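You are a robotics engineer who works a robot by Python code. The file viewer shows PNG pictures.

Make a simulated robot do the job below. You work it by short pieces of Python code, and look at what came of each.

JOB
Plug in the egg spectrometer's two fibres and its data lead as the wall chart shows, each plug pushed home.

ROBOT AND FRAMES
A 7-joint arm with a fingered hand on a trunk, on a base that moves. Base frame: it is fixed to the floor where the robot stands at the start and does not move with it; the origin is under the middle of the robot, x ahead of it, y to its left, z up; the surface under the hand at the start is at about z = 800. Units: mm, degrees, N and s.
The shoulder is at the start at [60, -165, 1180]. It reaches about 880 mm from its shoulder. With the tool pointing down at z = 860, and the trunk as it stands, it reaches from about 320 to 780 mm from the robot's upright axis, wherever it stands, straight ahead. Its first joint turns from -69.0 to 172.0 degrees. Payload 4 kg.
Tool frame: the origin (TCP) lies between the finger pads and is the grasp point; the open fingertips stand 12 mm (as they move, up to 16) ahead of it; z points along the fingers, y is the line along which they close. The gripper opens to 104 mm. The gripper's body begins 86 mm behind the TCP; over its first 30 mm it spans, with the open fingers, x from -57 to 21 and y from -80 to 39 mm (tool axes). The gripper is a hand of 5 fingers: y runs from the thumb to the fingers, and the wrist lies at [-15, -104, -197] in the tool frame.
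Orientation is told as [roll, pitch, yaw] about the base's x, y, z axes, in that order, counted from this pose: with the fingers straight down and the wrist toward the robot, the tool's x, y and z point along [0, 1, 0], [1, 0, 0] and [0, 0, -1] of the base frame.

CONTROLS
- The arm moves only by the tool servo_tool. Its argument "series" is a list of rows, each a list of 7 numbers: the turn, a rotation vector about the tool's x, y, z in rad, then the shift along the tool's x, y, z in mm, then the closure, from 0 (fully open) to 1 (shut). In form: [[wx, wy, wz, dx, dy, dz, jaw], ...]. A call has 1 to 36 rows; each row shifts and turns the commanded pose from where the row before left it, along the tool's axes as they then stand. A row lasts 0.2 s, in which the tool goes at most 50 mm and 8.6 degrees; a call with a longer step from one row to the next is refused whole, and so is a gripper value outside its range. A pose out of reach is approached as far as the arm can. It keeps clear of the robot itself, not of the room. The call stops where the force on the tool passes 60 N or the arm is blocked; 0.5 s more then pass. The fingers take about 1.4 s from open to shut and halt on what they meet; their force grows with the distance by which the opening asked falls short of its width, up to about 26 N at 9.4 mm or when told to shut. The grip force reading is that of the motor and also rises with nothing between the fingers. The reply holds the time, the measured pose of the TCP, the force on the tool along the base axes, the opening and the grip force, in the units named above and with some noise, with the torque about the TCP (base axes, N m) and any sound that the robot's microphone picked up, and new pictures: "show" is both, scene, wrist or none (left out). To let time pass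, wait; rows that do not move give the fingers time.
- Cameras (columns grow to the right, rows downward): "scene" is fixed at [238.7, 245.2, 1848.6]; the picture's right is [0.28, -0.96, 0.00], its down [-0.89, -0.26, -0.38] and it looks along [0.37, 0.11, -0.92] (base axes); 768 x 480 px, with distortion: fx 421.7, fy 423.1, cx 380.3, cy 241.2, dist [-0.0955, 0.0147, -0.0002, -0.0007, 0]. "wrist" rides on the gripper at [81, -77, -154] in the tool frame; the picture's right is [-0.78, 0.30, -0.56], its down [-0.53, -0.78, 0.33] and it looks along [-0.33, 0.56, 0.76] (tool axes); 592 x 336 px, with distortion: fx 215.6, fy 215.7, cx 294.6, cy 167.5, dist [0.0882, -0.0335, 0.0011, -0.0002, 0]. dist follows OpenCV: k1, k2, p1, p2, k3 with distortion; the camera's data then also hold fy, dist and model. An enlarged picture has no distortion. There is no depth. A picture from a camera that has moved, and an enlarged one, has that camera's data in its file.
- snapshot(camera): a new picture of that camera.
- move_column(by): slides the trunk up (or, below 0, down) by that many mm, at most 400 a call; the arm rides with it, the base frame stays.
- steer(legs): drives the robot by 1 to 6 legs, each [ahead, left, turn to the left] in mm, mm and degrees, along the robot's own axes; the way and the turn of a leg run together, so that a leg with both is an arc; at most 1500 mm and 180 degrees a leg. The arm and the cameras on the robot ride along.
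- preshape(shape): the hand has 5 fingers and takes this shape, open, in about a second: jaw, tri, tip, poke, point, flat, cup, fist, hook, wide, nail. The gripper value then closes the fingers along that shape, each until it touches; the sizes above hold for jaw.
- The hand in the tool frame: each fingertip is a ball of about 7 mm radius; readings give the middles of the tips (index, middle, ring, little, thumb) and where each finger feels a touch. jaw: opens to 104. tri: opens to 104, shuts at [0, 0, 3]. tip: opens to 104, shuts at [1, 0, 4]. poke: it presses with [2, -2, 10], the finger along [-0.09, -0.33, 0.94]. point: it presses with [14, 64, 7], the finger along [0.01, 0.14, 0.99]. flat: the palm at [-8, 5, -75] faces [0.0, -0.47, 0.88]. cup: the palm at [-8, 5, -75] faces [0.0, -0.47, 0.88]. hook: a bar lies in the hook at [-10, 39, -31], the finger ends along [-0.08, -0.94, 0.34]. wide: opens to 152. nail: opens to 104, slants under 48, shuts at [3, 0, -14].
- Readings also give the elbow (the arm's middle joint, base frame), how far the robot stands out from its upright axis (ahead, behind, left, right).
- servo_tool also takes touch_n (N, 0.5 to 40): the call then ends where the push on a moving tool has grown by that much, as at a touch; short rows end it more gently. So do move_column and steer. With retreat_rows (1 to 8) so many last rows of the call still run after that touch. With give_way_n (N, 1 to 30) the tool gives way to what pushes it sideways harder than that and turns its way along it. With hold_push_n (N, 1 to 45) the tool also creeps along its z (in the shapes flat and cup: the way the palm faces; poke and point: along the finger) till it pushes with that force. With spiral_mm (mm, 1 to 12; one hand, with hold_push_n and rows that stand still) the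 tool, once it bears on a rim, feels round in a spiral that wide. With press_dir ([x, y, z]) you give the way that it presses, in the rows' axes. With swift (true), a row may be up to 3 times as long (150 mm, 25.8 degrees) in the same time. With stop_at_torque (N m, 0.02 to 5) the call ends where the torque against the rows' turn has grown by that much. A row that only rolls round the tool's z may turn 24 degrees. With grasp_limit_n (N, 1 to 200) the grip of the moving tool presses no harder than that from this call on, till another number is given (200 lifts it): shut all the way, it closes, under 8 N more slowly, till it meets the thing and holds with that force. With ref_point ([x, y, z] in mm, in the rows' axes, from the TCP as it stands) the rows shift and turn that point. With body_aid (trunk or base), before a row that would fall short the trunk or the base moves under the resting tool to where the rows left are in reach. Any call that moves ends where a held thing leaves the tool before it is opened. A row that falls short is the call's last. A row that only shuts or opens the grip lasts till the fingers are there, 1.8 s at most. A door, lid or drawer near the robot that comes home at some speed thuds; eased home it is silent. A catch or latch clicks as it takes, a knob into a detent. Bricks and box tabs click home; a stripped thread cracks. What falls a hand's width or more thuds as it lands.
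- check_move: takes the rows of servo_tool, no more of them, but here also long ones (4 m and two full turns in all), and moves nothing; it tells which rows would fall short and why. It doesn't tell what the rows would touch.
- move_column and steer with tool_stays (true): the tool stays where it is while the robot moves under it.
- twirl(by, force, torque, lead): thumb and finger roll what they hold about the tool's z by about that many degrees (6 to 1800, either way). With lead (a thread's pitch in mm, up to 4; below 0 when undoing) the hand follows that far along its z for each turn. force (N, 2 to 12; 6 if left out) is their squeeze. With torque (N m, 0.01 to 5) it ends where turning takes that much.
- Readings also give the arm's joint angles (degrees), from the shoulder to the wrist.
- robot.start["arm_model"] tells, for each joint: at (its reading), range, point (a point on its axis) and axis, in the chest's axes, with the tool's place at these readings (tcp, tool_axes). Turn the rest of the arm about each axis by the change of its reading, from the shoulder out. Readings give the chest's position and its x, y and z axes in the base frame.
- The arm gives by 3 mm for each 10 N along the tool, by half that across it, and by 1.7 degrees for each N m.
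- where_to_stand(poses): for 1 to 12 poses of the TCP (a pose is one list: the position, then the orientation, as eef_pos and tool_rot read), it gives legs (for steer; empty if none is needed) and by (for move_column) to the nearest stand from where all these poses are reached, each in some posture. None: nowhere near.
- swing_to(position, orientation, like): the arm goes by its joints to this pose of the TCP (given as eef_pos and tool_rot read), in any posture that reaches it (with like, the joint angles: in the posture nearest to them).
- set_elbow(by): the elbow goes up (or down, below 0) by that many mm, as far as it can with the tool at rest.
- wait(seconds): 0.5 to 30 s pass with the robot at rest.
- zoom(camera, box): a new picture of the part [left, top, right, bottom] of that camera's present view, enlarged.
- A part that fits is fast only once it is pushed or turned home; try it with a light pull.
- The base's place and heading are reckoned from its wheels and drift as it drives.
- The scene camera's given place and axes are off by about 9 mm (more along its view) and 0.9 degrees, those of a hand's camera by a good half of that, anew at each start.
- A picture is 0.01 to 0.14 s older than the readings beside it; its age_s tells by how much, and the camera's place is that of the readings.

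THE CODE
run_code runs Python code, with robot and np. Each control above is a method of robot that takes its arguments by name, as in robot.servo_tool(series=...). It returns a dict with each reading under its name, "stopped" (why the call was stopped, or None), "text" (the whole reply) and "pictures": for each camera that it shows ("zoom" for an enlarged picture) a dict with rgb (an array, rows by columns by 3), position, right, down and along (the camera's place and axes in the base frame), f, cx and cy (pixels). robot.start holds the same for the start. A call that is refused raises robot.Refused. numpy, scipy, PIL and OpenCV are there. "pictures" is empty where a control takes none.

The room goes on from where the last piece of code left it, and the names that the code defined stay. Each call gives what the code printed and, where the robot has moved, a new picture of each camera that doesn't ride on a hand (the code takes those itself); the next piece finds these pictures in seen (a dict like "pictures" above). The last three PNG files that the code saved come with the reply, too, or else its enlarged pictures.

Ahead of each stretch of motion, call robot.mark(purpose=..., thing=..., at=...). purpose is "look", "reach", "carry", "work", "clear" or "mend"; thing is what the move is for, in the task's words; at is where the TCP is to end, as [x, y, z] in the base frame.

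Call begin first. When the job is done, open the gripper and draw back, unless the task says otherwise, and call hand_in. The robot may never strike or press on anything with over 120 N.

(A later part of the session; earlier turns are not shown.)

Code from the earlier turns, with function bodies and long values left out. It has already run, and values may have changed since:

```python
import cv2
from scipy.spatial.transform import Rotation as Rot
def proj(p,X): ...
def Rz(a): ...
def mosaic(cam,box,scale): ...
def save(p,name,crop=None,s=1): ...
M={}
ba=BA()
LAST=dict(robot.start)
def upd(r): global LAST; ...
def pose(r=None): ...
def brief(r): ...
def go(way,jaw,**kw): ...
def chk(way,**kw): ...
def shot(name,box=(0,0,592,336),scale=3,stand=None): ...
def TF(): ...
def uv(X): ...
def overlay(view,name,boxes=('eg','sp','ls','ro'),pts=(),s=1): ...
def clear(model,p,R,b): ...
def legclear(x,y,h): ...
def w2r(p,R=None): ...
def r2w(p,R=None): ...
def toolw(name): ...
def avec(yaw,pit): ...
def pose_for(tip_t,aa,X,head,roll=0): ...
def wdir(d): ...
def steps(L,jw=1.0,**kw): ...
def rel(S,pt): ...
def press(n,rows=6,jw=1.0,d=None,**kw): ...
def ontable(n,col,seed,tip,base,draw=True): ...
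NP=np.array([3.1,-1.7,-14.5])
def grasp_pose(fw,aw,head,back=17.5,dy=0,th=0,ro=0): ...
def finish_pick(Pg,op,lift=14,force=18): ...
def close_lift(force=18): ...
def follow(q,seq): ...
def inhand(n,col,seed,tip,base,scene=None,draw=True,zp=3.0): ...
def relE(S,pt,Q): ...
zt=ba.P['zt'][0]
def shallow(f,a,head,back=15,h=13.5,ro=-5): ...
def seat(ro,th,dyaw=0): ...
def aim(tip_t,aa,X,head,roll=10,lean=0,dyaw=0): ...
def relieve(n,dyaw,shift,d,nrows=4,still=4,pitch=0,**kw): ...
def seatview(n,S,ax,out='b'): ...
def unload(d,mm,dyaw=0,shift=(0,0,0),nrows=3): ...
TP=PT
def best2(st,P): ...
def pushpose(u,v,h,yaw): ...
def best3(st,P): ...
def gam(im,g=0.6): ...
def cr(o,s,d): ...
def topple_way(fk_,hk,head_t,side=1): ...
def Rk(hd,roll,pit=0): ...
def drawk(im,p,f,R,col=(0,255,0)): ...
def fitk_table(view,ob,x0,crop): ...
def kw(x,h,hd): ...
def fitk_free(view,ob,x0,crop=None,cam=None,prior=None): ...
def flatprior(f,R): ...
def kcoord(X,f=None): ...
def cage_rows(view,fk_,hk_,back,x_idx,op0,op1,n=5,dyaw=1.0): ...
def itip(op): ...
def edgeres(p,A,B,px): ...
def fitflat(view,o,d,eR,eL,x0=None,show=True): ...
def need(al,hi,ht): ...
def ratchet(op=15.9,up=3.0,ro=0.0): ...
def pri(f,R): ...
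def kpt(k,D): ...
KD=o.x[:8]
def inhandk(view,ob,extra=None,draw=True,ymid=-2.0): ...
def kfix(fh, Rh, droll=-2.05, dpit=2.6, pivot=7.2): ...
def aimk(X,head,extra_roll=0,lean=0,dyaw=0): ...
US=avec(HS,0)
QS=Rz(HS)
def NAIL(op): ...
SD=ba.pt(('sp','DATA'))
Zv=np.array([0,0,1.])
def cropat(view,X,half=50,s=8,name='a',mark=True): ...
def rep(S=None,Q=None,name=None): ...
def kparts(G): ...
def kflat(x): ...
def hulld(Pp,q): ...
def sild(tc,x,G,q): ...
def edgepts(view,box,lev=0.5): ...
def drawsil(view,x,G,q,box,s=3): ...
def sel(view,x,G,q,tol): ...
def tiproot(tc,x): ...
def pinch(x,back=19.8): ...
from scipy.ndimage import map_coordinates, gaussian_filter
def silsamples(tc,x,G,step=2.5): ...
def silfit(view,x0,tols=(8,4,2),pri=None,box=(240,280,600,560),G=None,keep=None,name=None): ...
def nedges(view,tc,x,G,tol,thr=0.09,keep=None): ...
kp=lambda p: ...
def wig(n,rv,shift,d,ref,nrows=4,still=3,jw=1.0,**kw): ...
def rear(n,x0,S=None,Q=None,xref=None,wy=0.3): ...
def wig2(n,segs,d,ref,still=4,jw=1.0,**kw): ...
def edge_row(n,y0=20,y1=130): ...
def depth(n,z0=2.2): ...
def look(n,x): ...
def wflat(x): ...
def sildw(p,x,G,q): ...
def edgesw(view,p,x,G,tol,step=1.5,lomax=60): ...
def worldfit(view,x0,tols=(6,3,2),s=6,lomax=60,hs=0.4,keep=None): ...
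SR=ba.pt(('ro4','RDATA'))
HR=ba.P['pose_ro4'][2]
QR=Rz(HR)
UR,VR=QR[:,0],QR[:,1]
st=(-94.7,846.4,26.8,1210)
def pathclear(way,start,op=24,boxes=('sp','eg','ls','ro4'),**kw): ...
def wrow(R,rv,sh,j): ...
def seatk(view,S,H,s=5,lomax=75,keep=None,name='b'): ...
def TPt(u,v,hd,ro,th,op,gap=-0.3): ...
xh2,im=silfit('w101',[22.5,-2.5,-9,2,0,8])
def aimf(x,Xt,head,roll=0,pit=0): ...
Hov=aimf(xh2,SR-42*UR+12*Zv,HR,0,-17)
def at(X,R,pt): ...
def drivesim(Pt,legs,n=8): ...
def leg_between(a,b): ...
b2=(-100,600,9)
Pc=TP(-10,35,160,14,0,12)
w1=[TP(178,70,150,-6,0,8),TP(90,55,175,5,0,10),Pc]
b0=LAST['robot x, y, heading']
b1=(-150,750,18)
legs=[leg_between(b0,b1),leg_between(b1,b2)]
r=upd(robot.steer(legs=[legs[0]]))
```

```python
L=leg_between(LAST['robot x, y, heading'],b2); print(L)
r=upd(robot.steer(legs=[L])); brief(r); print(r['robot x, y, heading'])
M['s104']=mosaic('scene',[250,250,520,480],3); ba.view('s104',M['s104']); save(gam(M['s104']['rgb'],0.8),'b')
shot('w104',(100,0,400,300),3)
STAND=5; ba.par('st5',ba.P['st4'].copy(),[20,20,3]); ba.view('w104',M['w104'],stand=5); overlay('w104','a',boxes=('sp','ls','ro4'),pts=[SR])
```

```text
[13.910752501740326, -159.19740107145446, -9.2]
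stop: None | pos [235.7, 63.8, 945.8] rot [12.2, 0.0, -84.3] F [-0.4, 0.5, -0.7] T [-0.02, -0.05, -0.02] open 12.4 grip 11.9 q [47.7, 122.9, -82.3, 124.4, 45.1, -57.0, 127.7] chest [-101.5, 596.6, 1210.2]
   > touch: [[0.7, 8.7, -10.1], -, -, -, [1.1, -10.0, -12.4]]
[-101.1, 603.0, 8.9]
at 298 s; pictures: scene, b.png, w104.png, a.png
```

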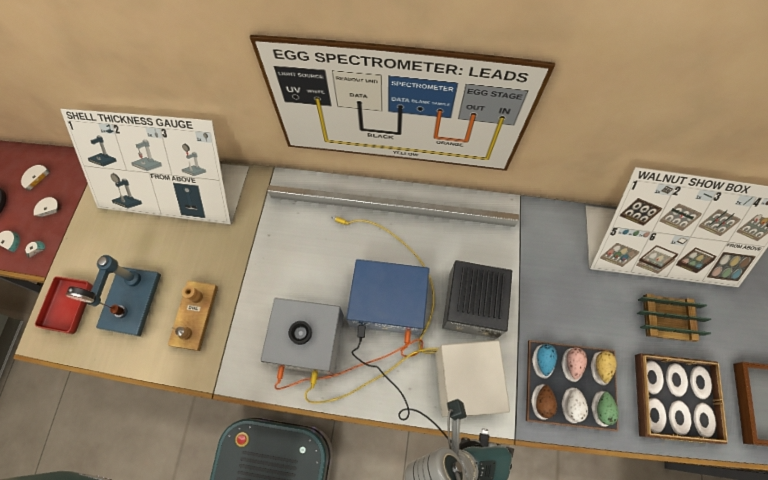

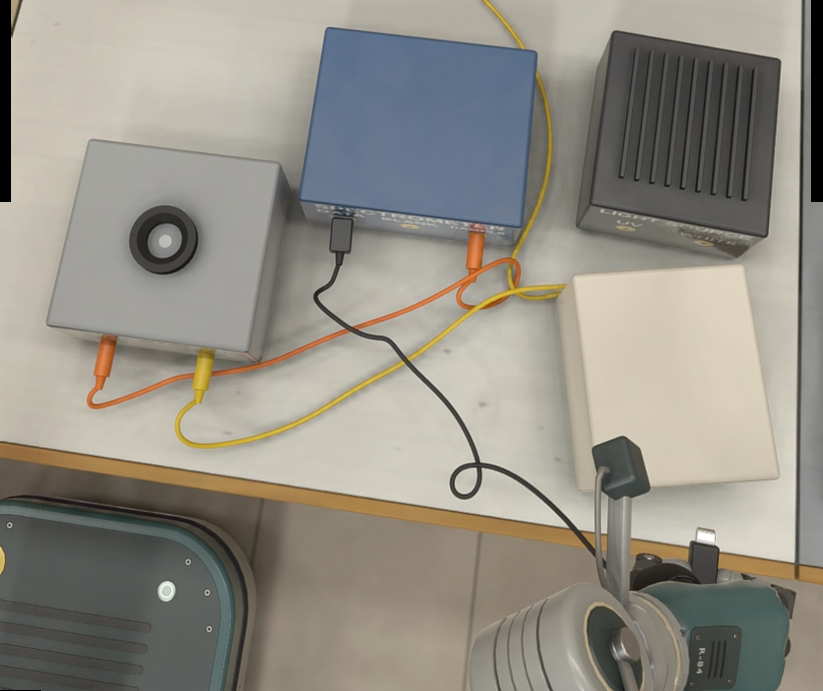

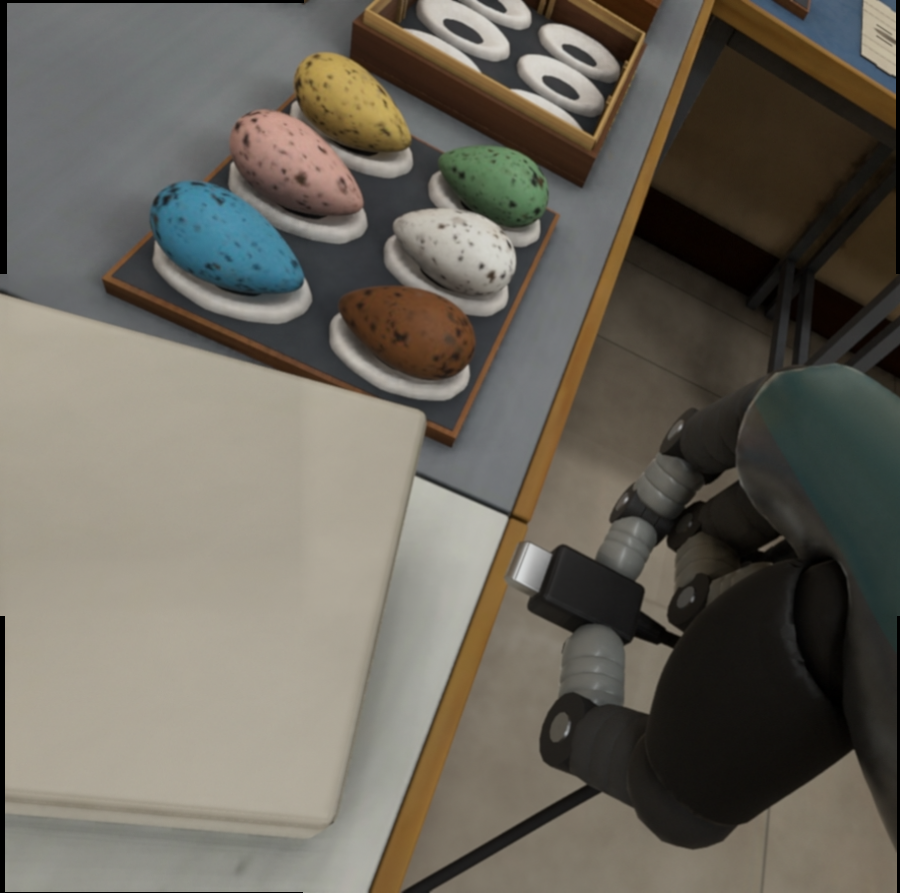

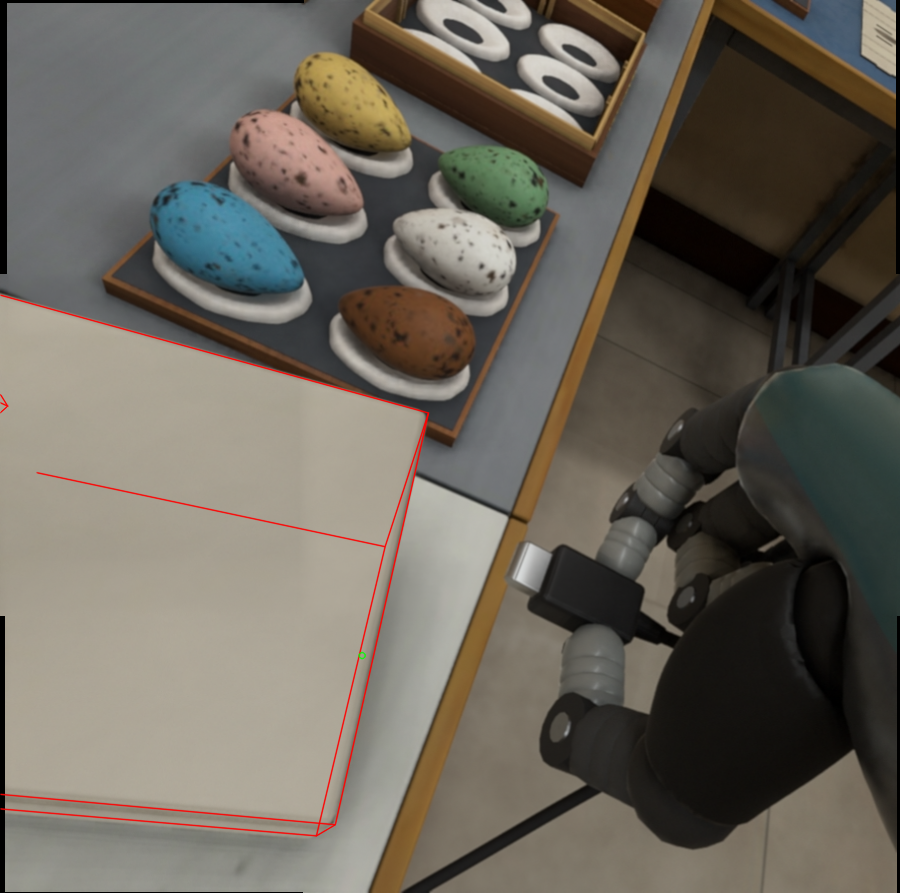

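```python
st=(*LAST['robot x, y, heading'],1210)
Hov=aimf(xh2,SR-44*UR+10*Zv,HR,0,-17)
w2=[TP(-240,-320,110,4,0,18),Hov]
print(pathclear(w2,r2w(*pose()),12,boxes=('ro4',))); c=chk([w2r(*a) for a in w2+[aimf(xh2,SR+8.9*UR,HR)]])
if 'every row is in reach' in c['text']:
    r=go([w2r(*a) for a in w2],1.0,vmax=22,wmax=4)
    shot('w105',(130,60,400,300),6); ba.view('w105',M['w105'],stand=5); save(gam(M['w105']['rgb'],0.8),'b',s=0.7); overlay('w105','a',boxes=('ro4',),pts=[SR],s=0.7)
```

```text
{'ro4': ((53.0, 4), array([-229., -315.,  130.]))}
7 rows: every row is in reach
fingertips at the last pose, as now bent (base frame): [[276.0, 57.0, 840.0], [253.0, 67.0, 883.0], [236.0, 64.0, 888.0], [224.0, 61.0, 890.0], [266.0, 83.0, 840.0]]
stop: None | pos [222.1, 50.5, 827.8] rot [24.2, -1.5, -72.3] F [0.6, -0.8, -0.8] T [0.02, 0.0, -0.02] open 12.4 grip 12.6 q [68.7, 117.3, -122.3, 112.9, -1.4, -35.0, 154.0] chest [-101.8, 596.4, 1210.3]
   > touch: [[1.5, 8.9, -9.8], -, -, -, [2.4, -10.0, -11.8]]
   > joints allow a turn about the tool's z of: [160.0, -360.0]
   rows 8 err [-2.21  0.29  1.37] [-0.32  0.21  0.19]
at 300 s; pictures: scene, w105.png, b.png, a.png
```

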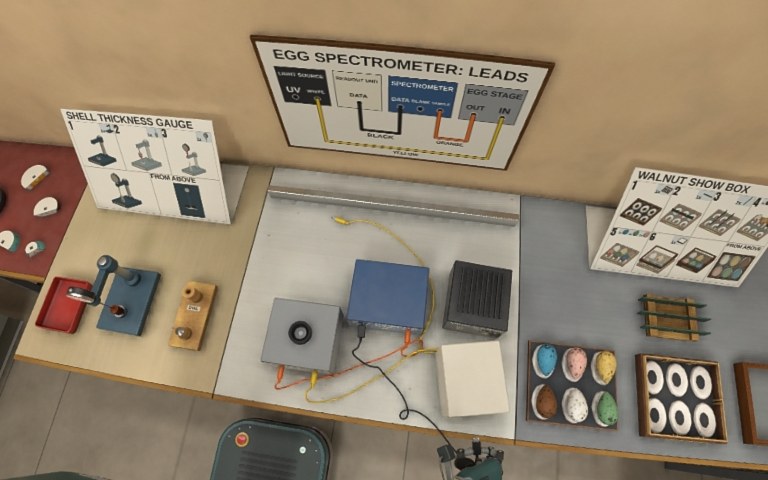

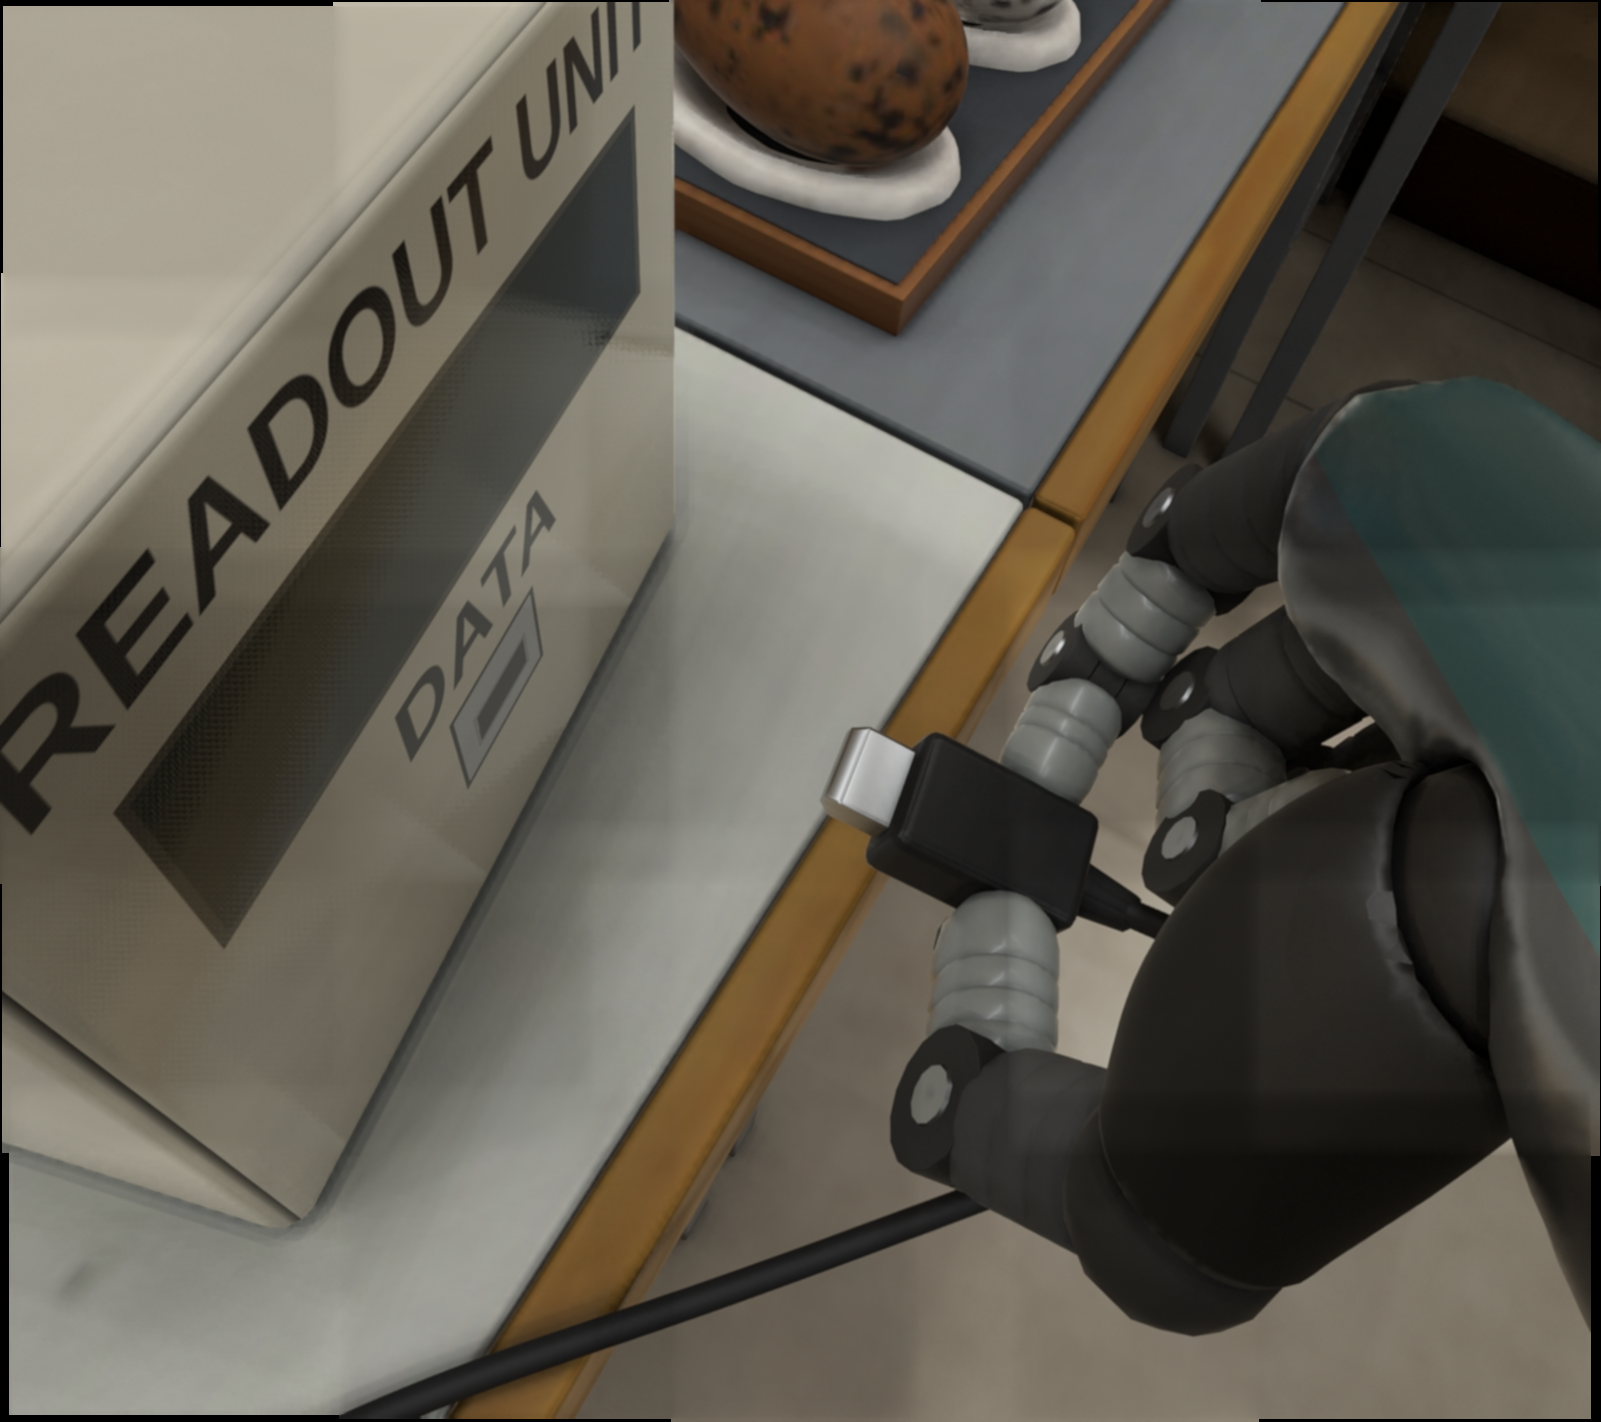

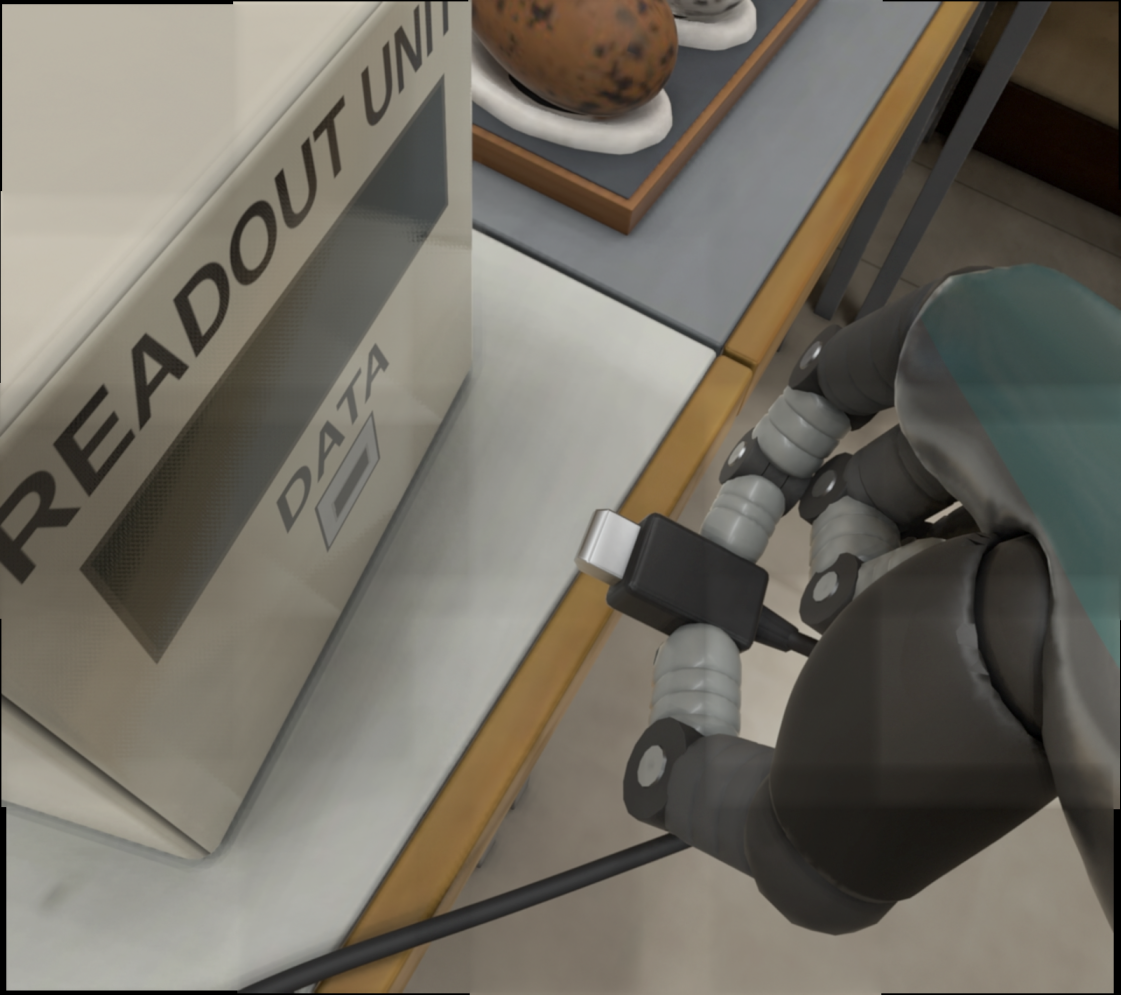

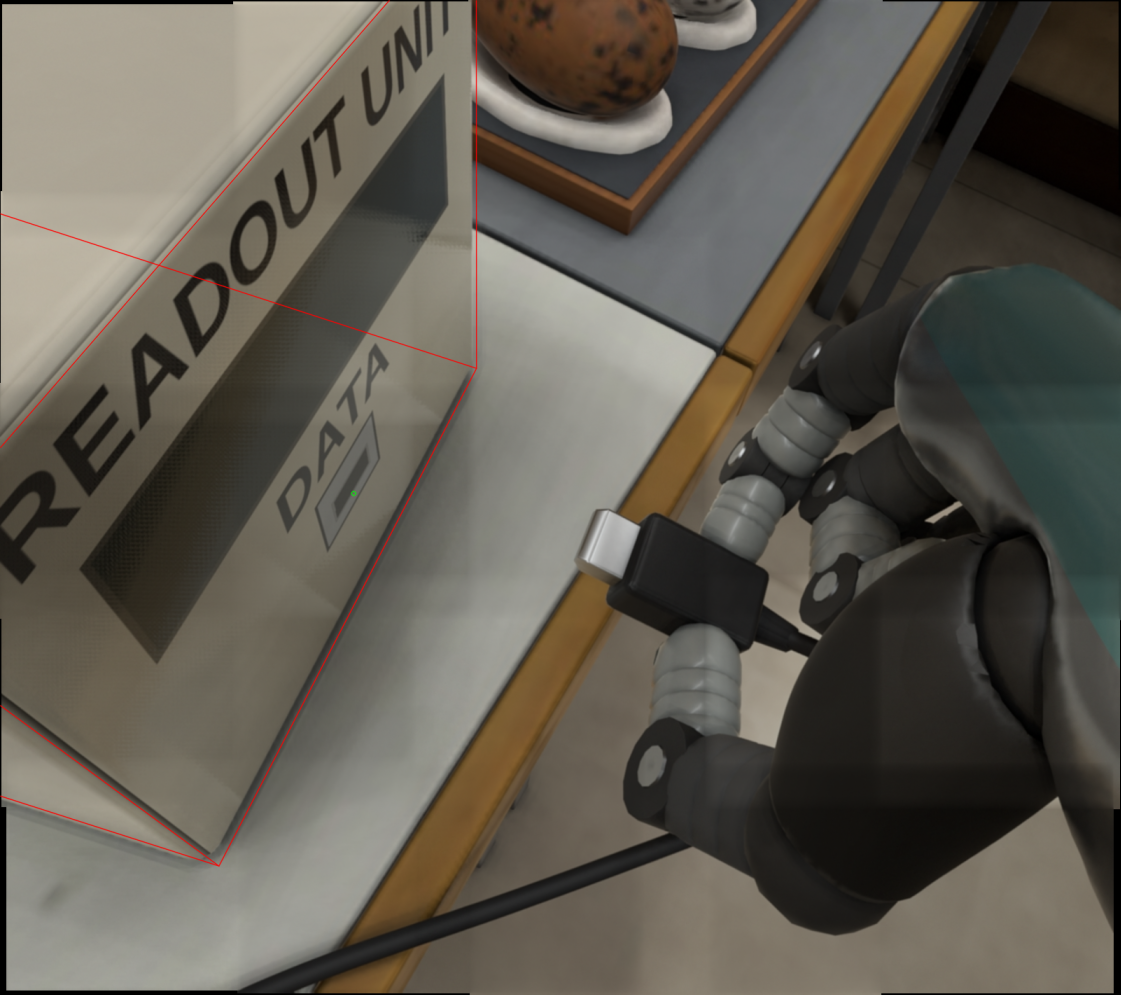

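```python
def quadfit(view,c0,sign=-1,tol=3):
    # follow the thin dark border of the plate; returns the four corners
    g=gaussian_filter(M[view]['rgb'].astype(float).mean(2),0.6); c0=np.array(c0,float)
    for it in range(2):
        Ls=[]
        for i in range(4):
            a,b=c0[i],c0[(i+1)%4]; d=(b-a)/np.linalg.norm(b-a); n=np.array([d[1],-d[0]]); P_=[]; t=np.arange(-tol,tol+.01,0.1)
            for s in np.linspace(0.15,0.85,25):
                q=a+s*(b-a); pr=np.mean([map_coordinates(g,[q[1]+k*d[1]+t*n[1],q[0]+k*d[0]+t*n[0]],order=3) for k in(-1,0,1)],0); inw=np.sign((c0.mean(0)-q)@n); dd=np.gradient(pr)*inw; j=dd.argmax(); P_.append(q+n*t[j])
            P_=np.array(P_); m=P_.mean(0); v=np.linalg.svd(P_-m)[2][1]; Ls.append(np.r_[v,-v@m])
        c0=np.array([(lambda h:h[:2]/h[2])(np.cross(Ls[i-1],Ls[i])) for i in range(4)])
    return c0
def onface(p,px,S,n):
    d=p['along']+p['right']*(px[0]-p['cx'])/p['f']+p['down']*(px[1]-p['cy'])/p['f']; return p['position']+d*((S-p['position'])@n)/(d@n)
c33=quadfit('w33',np.array([(45,330),(780,215),(722,478),(30,603)])/8+[439-0.44,265-0.44])
p=ba.camd('w33'); print(np.array([QS.T@(onface(p,c,SD,US)-SD) for c in c33]))
p=ba.camd('w21'); c21=quadfit('w21',[proj(p,SD+QS@[0,a,b]) for a,b in((11,7.7),(-11,7.7),(-11,-7.7),(11,-7.7))],tol=4); print(np.array([QS.T@(onface(p,c,SD,US)-SD) for c in c21]))
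c105=quadfit('w105',[(452,721),(532,592),(542,655),(468,785)]); p=ba.camd('w105'); print(c105); print(np.array([QR.T@(onface(p,c,SR,UR)-SR) for c in c105]))
im=cv2.resize(gam(p['rgb'])[570:810,400:600],None,fx=4,fy=4,interpolation=cv2.INTER_CUBIC); cv2.polylines(im,[(((c105-[400,570]+0.5)*4-0.5)*16).astype(np.int32)],True,(0,255,0),1,cv2.LINE_AA,4); save(im,'b')
for px in [(303,1220),(672,530),(114,812),(224,947),(640,293),(635,104)]: print(px,QR.T@(onface(p,px,SR,UR)-SR)+[0,0,SR[2]-zt])
xh3,im=silfit('w105',xh2,box=(800,690,1180,970)); save(im,'a')
```

```text
[[ -0.    10.97   7.68]
 [ -0.   -11.19   7.73]
 [  0.   -11.18  -8.27]
 [  0.    11.    -8.3 ]]
[[  0.    10.99   7.75]
 [ -0.   -11.19   7.72]
 [ -0.   -11.15  -8.53]
 [ -0.    11.01  -8.35]]
[[453.01 723.99]
 [529.77 593.18]
 [539.81 655.01]
 [469.27 780.87]]
[[ -0.    11.02  12.83]
 [ -0.   -10.46  12.75]
 [ -0.   -10.42  -2.64]
 [  0.    11.07  -2.56]]
(303, 1220) [ 0.   63.34  7.06]
(672, 530) [ -0.   -59.79   3.35]
(114, 812) [-0.   49.55 98.8 ]
(224, 947) [-0.   49.56 69.83]
(640, 293) [ -0.   -49.16  69.17]
(635, 104) [ -0.   -49.55  98.46]
w105 [ 23.68  -2.34 -10.18   1.39   1.98   6.55] n 203 rms 0.17 | world h 45.15 nose-down,roll [-17.32  -0.18]
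at 300 s; pictures: b.png, a.png
```

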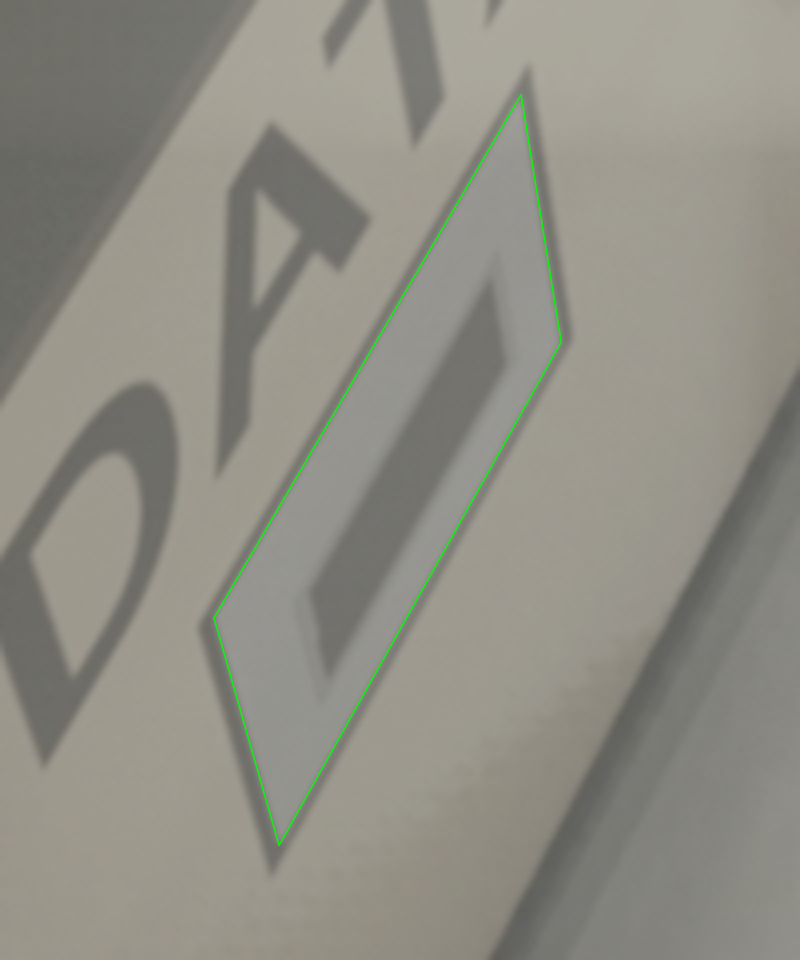

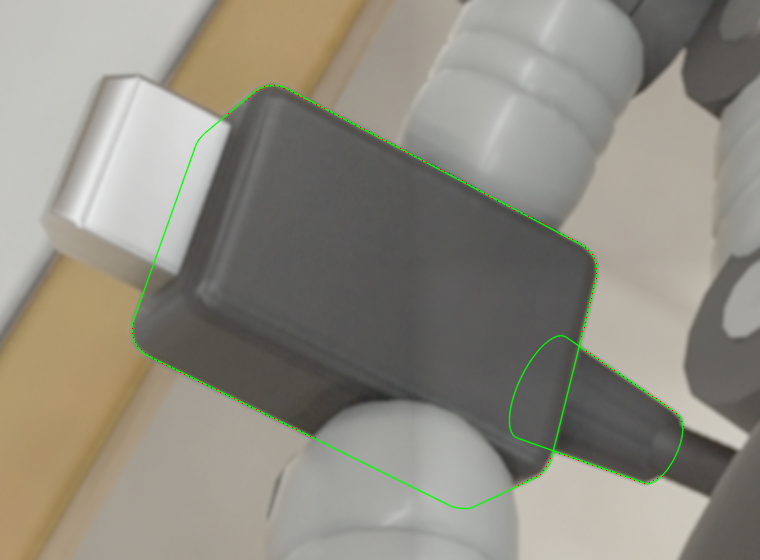

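```python
p=ba.camd('w105'); cc=np.mean([onface(p,c,SR,UR) for c in c105],0); S2=p['position']+1.023*(cc-p['position']); print(QR.T@(S2-SR))
tipk=kflat(xh3)[0]+kflat(xh3)[1][:,0]*KD[3]; fh2,Rh2=kflat(xh3)
S0=toolw('w105'); print('pose diff',S0[0]-r2w(*pose())[0], np.degrees(Rot.from_matrix(S0[1]@r2w(*pose())[1].T).as_rotvec()))
wa=[aimf(xh3,S2-18*UR+2*Zv,HR,0,-4),aimf(xh3,S2-3*UR+0.2*Zv,HR,0,0)]
print(pathclear(wa+[aimf(xh3,S2+9*UR,HR)],S0,12,boxes=('ro4',)))
robot.mark(purpose='carry',thing='black data lead to the readout unit DATA',at=[float(v) for v in w2r(*wa[-1])[0]])
r=go([w2r(*a) for a in wa],1.0,vmax=8,wmax=3,start=w2r(*S0)); rep(S2,QR)
shot('w106',(200,100,400,300),6); ba.view('w106',M['w106'],stand=5); pw,Rw=toolw('w106'); print(QR.T@(pw+Rw@tipk-S2))
overlay('w106','a',boxes=('ro4',),pts=[S2],s=0.8)
```

```text
[ 1.31 -1.53  1.47]
pose diff [-0.16 -1.66 -0.24] [-0.19 -0.03 -0.25]
{'ro4': ((8.5, 0), array([-191., -316.,   24.]))}
stop: None | pos [260.8, 63.7, 825.9] rot [6.8, -1.7, -71.1] F [0.0, 0.4, -0.5] T [-0.01, -0.02, 0.02] open 12.4 grip 12.0 q [56.5, 106.3, -103.1, 112.0, 26.9, -51.4, 128.1] chest [-101.2, 596.5, 1210.2]
   > touch: [[1.0, 8.1, -10.5], -, -, -, [2.6, -10.0, -13.8]]
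   > joints allow a turn about the tool's z of: [100.0, -360.0]
   rows 9 err [ 1.54  2.31 -0.14] [ 0.18 -0.15 -0.04]
tip [-0.8   1.58  0.18] F [ 0.14  0.38 -0.5 ] T [-16.32 -15.28  20.  ] tips [3.8, 13.8, -13.8] [2.5, -14.6, -15.2]
[-2.16 -0.68  1.33]
at 303 s; pictures: scene, w106.png, a.png
```

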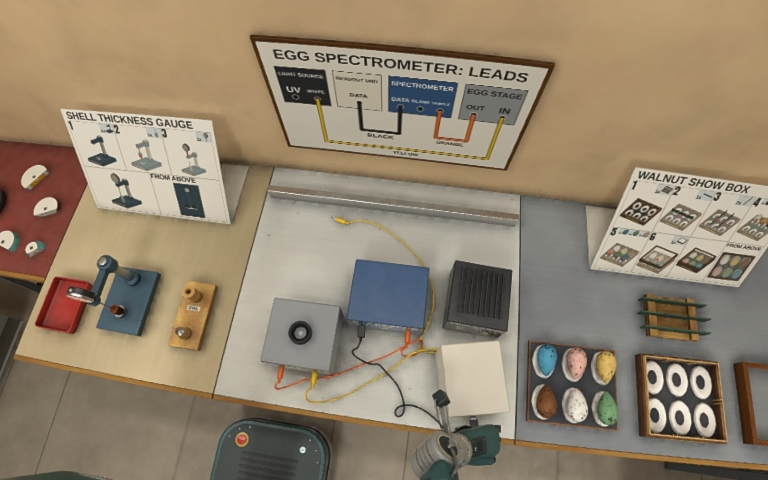

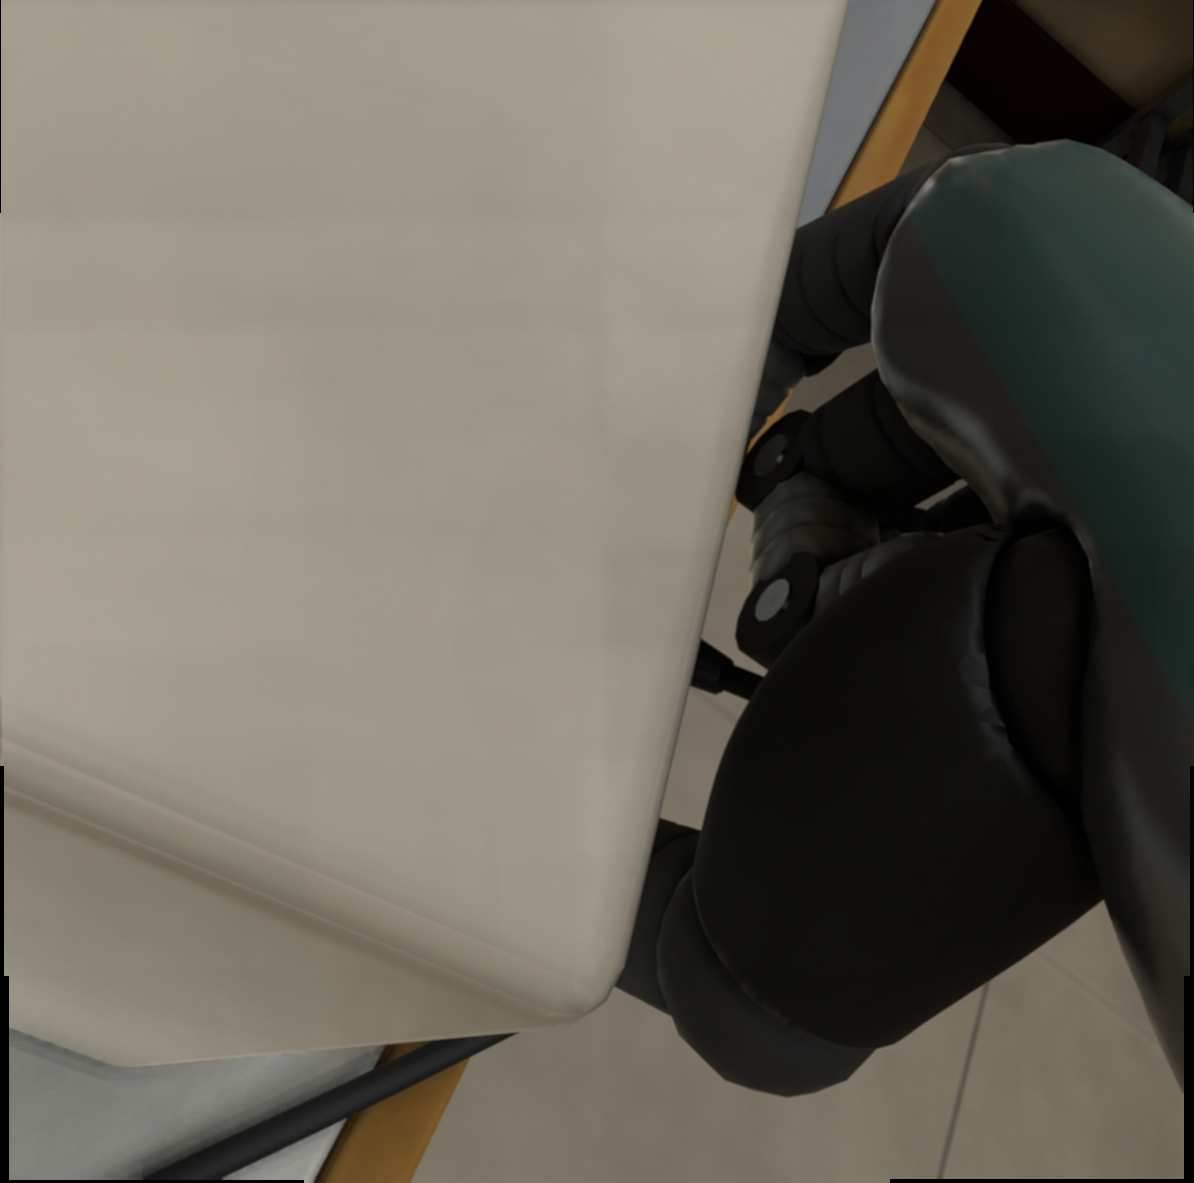

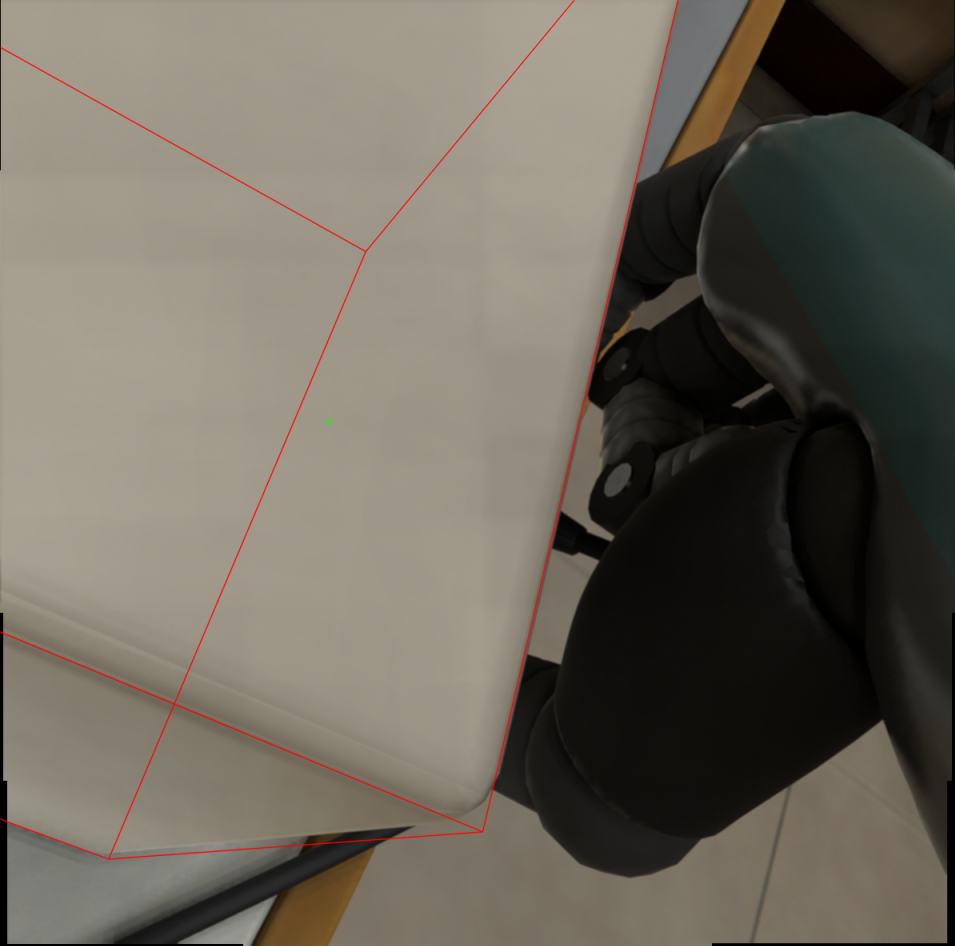

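```python
robot.mark(purpose='work',thing='black data lead into the readout unit DATA',at=[float(v) for v in w2r(*aimf(xh3,S2+9*UR,HR))[0]])
r=steps([1.5*UR]*11,touch_n=4); rep(S2,QR)
shot('w107',(230,130,400,300),6); ba.view('w107',M['w107'],stand=5); pw,Rw=toolw('w107'); print(QR.T@(pw+Rw@tipk-S2))
```

```text
stop: stopped in row 5: the force on the tool changed by as much as was asked; the commanded pose now lies on the row's line, as far along as the tool got | pos [262.7, 63.3, 826.5] rot [6.8, -1.7, -71.1] F [-2.5, -0.8, 0.1] T [0.02, -0.05, -0.01] open 12.5 grip 12.1 q [56.5, 106.1, -102.8, 111.8, 27.2, -51.4, 127.9] chest [-101.5, 596.4, 1210.2]
   > touch: [[1.4, 8.2, -10.2], -, -, -, [1.8, -9.7, -11.4]]
   > joints allow a turn about the tool's z of: [100.0, -360.0]
   > stopped in row 5: the force on the tool changed by as much as was asked; the commanded pose now lies on the row's line, as far along as the tool got
tip [0.84 0.55 0.78] F [-2.62  0.12  0.1 ] T [  1.39 -53.83 -10.  ] tips [3.5, 13.6, -14.6] [2.5, -14.6, -15.2]
[-0.73 -0.28  1.48]
at 304 s; pictures: scene, w107.png
```

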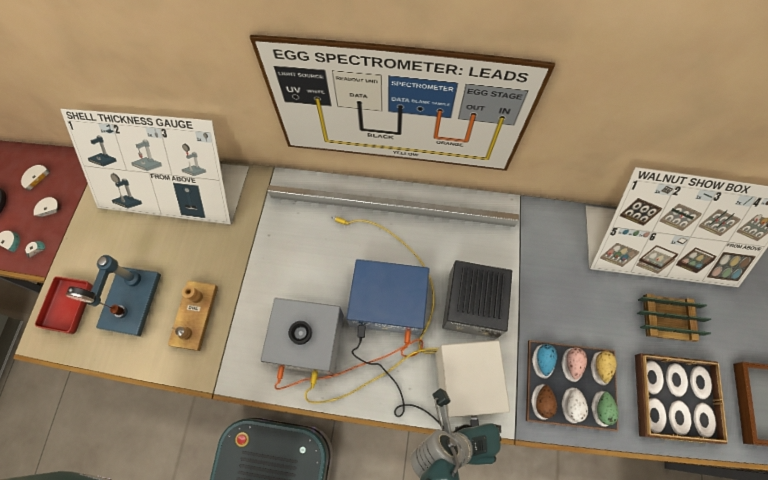

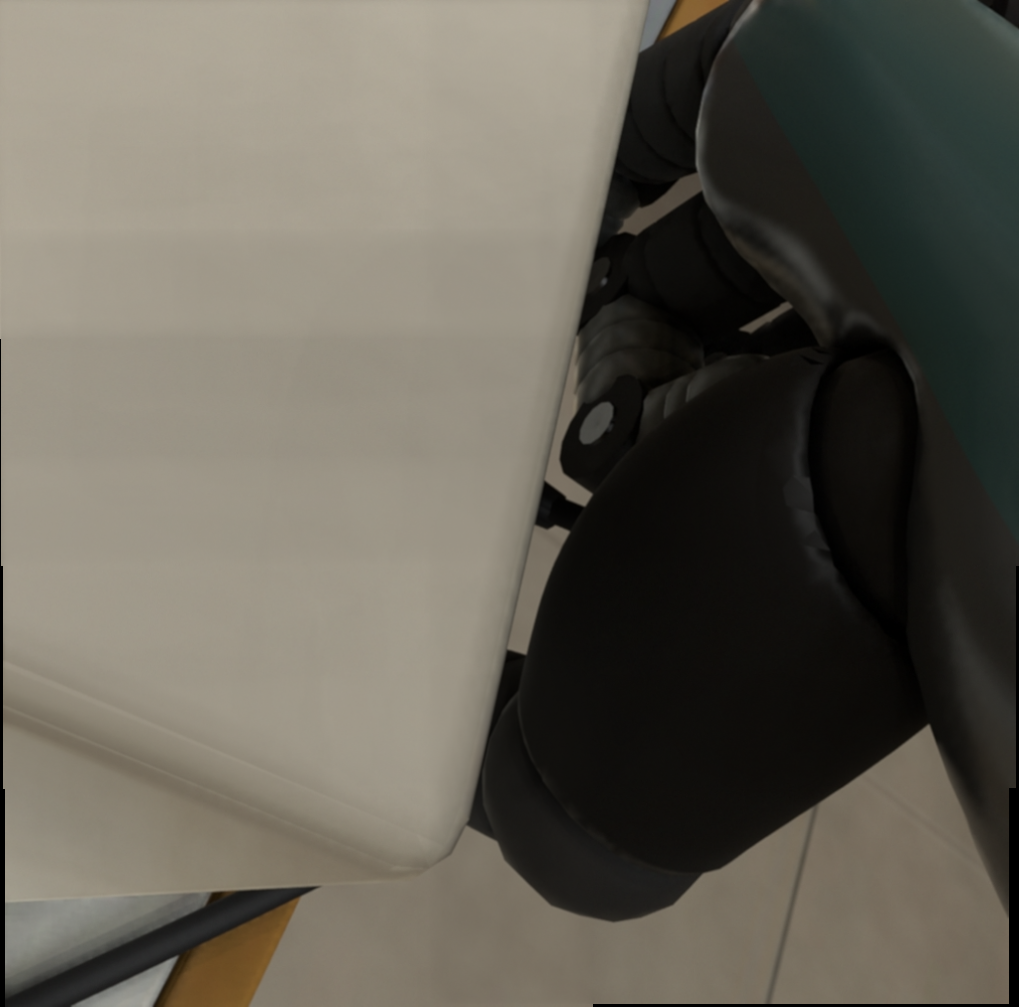

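```python
M['s107']=mosaic('scene',[430,385,520,450],6); ba.view('s107',M['s107']); p=ba.camd('s107'); c=proj(p,S2); print(c,p['position'],QR.T@(p['position']-S2))
box=np.array([int(c[0])-80,int(c[1])-50,int(c[0])+80,int(c[1])+70]); s=6; im=cv2.resize(gam(p['rgb'],0.7)[box[1]:box[3],box[0]:box[2]],None,fx=s,fy=s,interpolation=cv2.INTER_CUBIC); save(im,'b')
T=lambda Pp:(((Pp-box[:2]+0.5)*s-0.5)*16).astype(np.int32)
cv2.polylines(im,[T(proj(p,S2+np.array([[0,11,8],[0,-11,8],[0,-11,-8],[0,11,-8]])@QR.T))],True,(255,0,0),1,cv2.LINE_AA,4)
f,R=kflat(xh3); fw=pw+Rw@f; Rp=Rw@R
cv2.polylines(im,[T(proj(p,fw+np.array([[0,5.7,2.3],[8.9,5.7,1],[8.9,-5.7,1],[0,-5.7,2.3]])@Rp.T))],True,(0,255,0),1,cv2.LINE_AA,4); save(im,'a')
```

```text
[255.66 167.98] [ 230.94  256.32 1847.57] [   8.99  192.69 1008.97]
at 304 s; pictures: b.png, a.png
```

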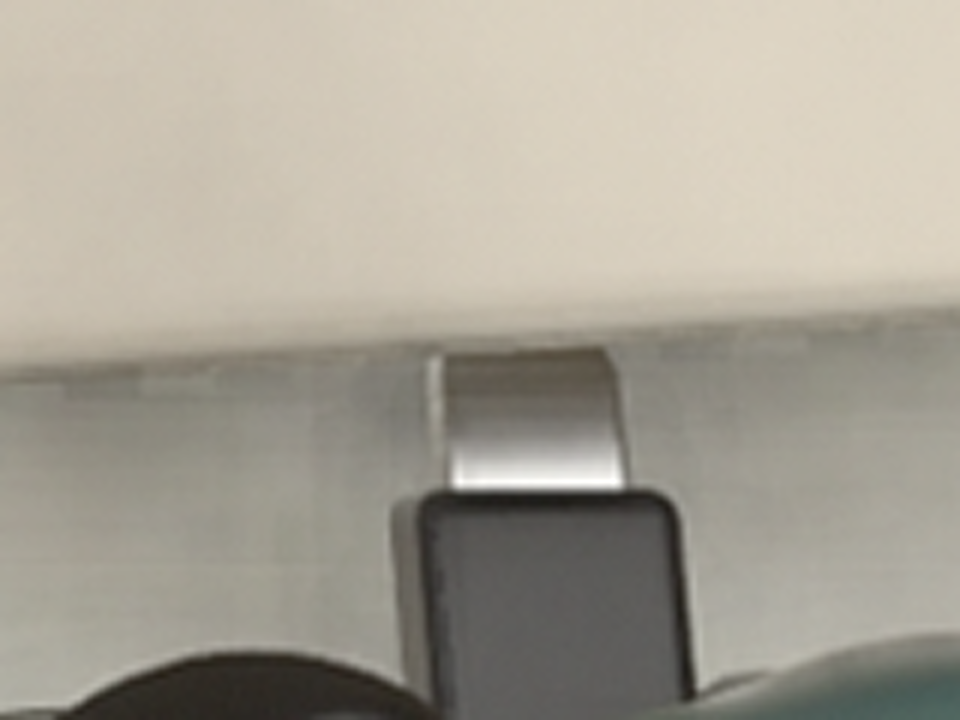

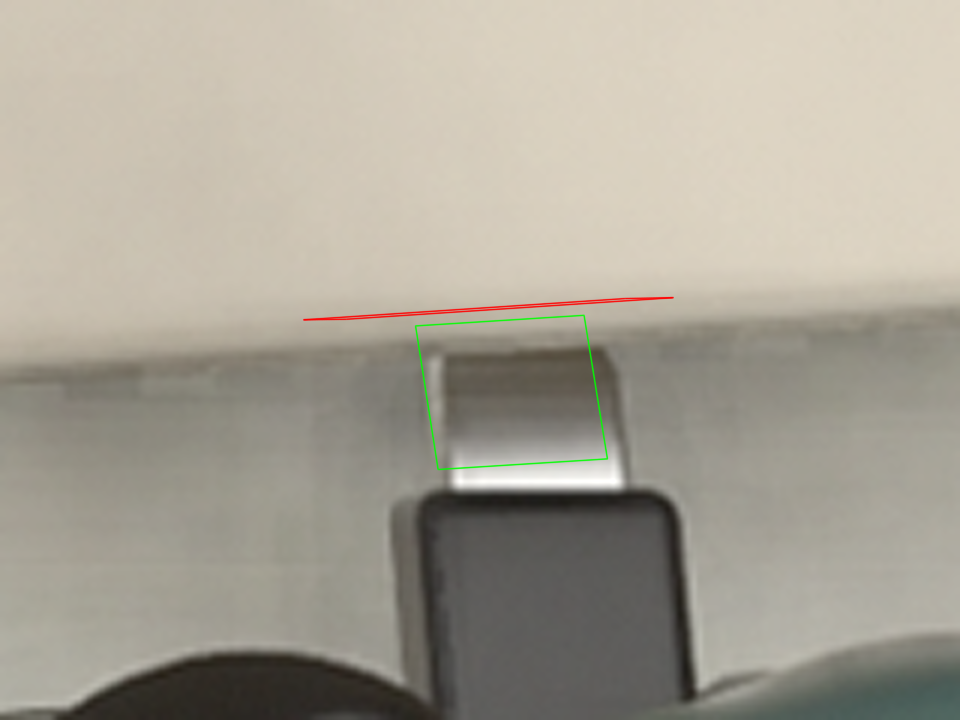

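```python
M['s108']=mosaic('scene',[425,335,520,450],6); ba.view('s108',M['s108']); p=ba.camd('s108'); g=gaussian_filter(p['rgb'].astype(float),(0.6,0.6,0))
import matplotlib; matplotlib.use('Agg'); import matplotlib.pyplot as plt
fig,ax=plt.subplots(2,3,figsize=(14,8)); ax=ax.ravel()
def prof(a,u,h,vs,tit):
    for uu in u:
        Pp=proj(p,np.array([S2+uu*UR+v*VR+(zt+h-S2[2])*Zv for v in vs])); a.plot(vs,map_coordinates(g.mean(2),[Pp[:,1],Pp[:,0]],order=1))
    a.set_title(tit); a.grid()
prof(ax[0],(8,20,40),0,np.arange(55,75,0.1),'bottom left'); prof(ax[1],(8,20,40),122,np.arange(55,75,0.1),'top left'); prof(ax[2],(8,20,40),122,np.arange(-75,-55,0.1),'top right')
prof(ax[3],(-4,-7,-10),40.3,np.arange(-12,12,0.1),'tip'); prof(ax[4],(-15,-19,-23),44,np.arange(-15,15,0.1),'body')
ax[5].imshow(gam(p['rgb'])); plt.tight_layout(); plt.savefig('a.png',dpi=80)
```

```text
Traceback (most recent call last):
  File "code233", line 2, in <module>
    import matplotlib; matplotlib.use('Agg'); import matplotlib.pyplot as plt
    ^^^^^^^^^^^^^^^^^
ModuleNotFoundError: No module named 'matplotlib'
at 304 s; pictures: 1198_zoom.png, 1199_zoom.png
```

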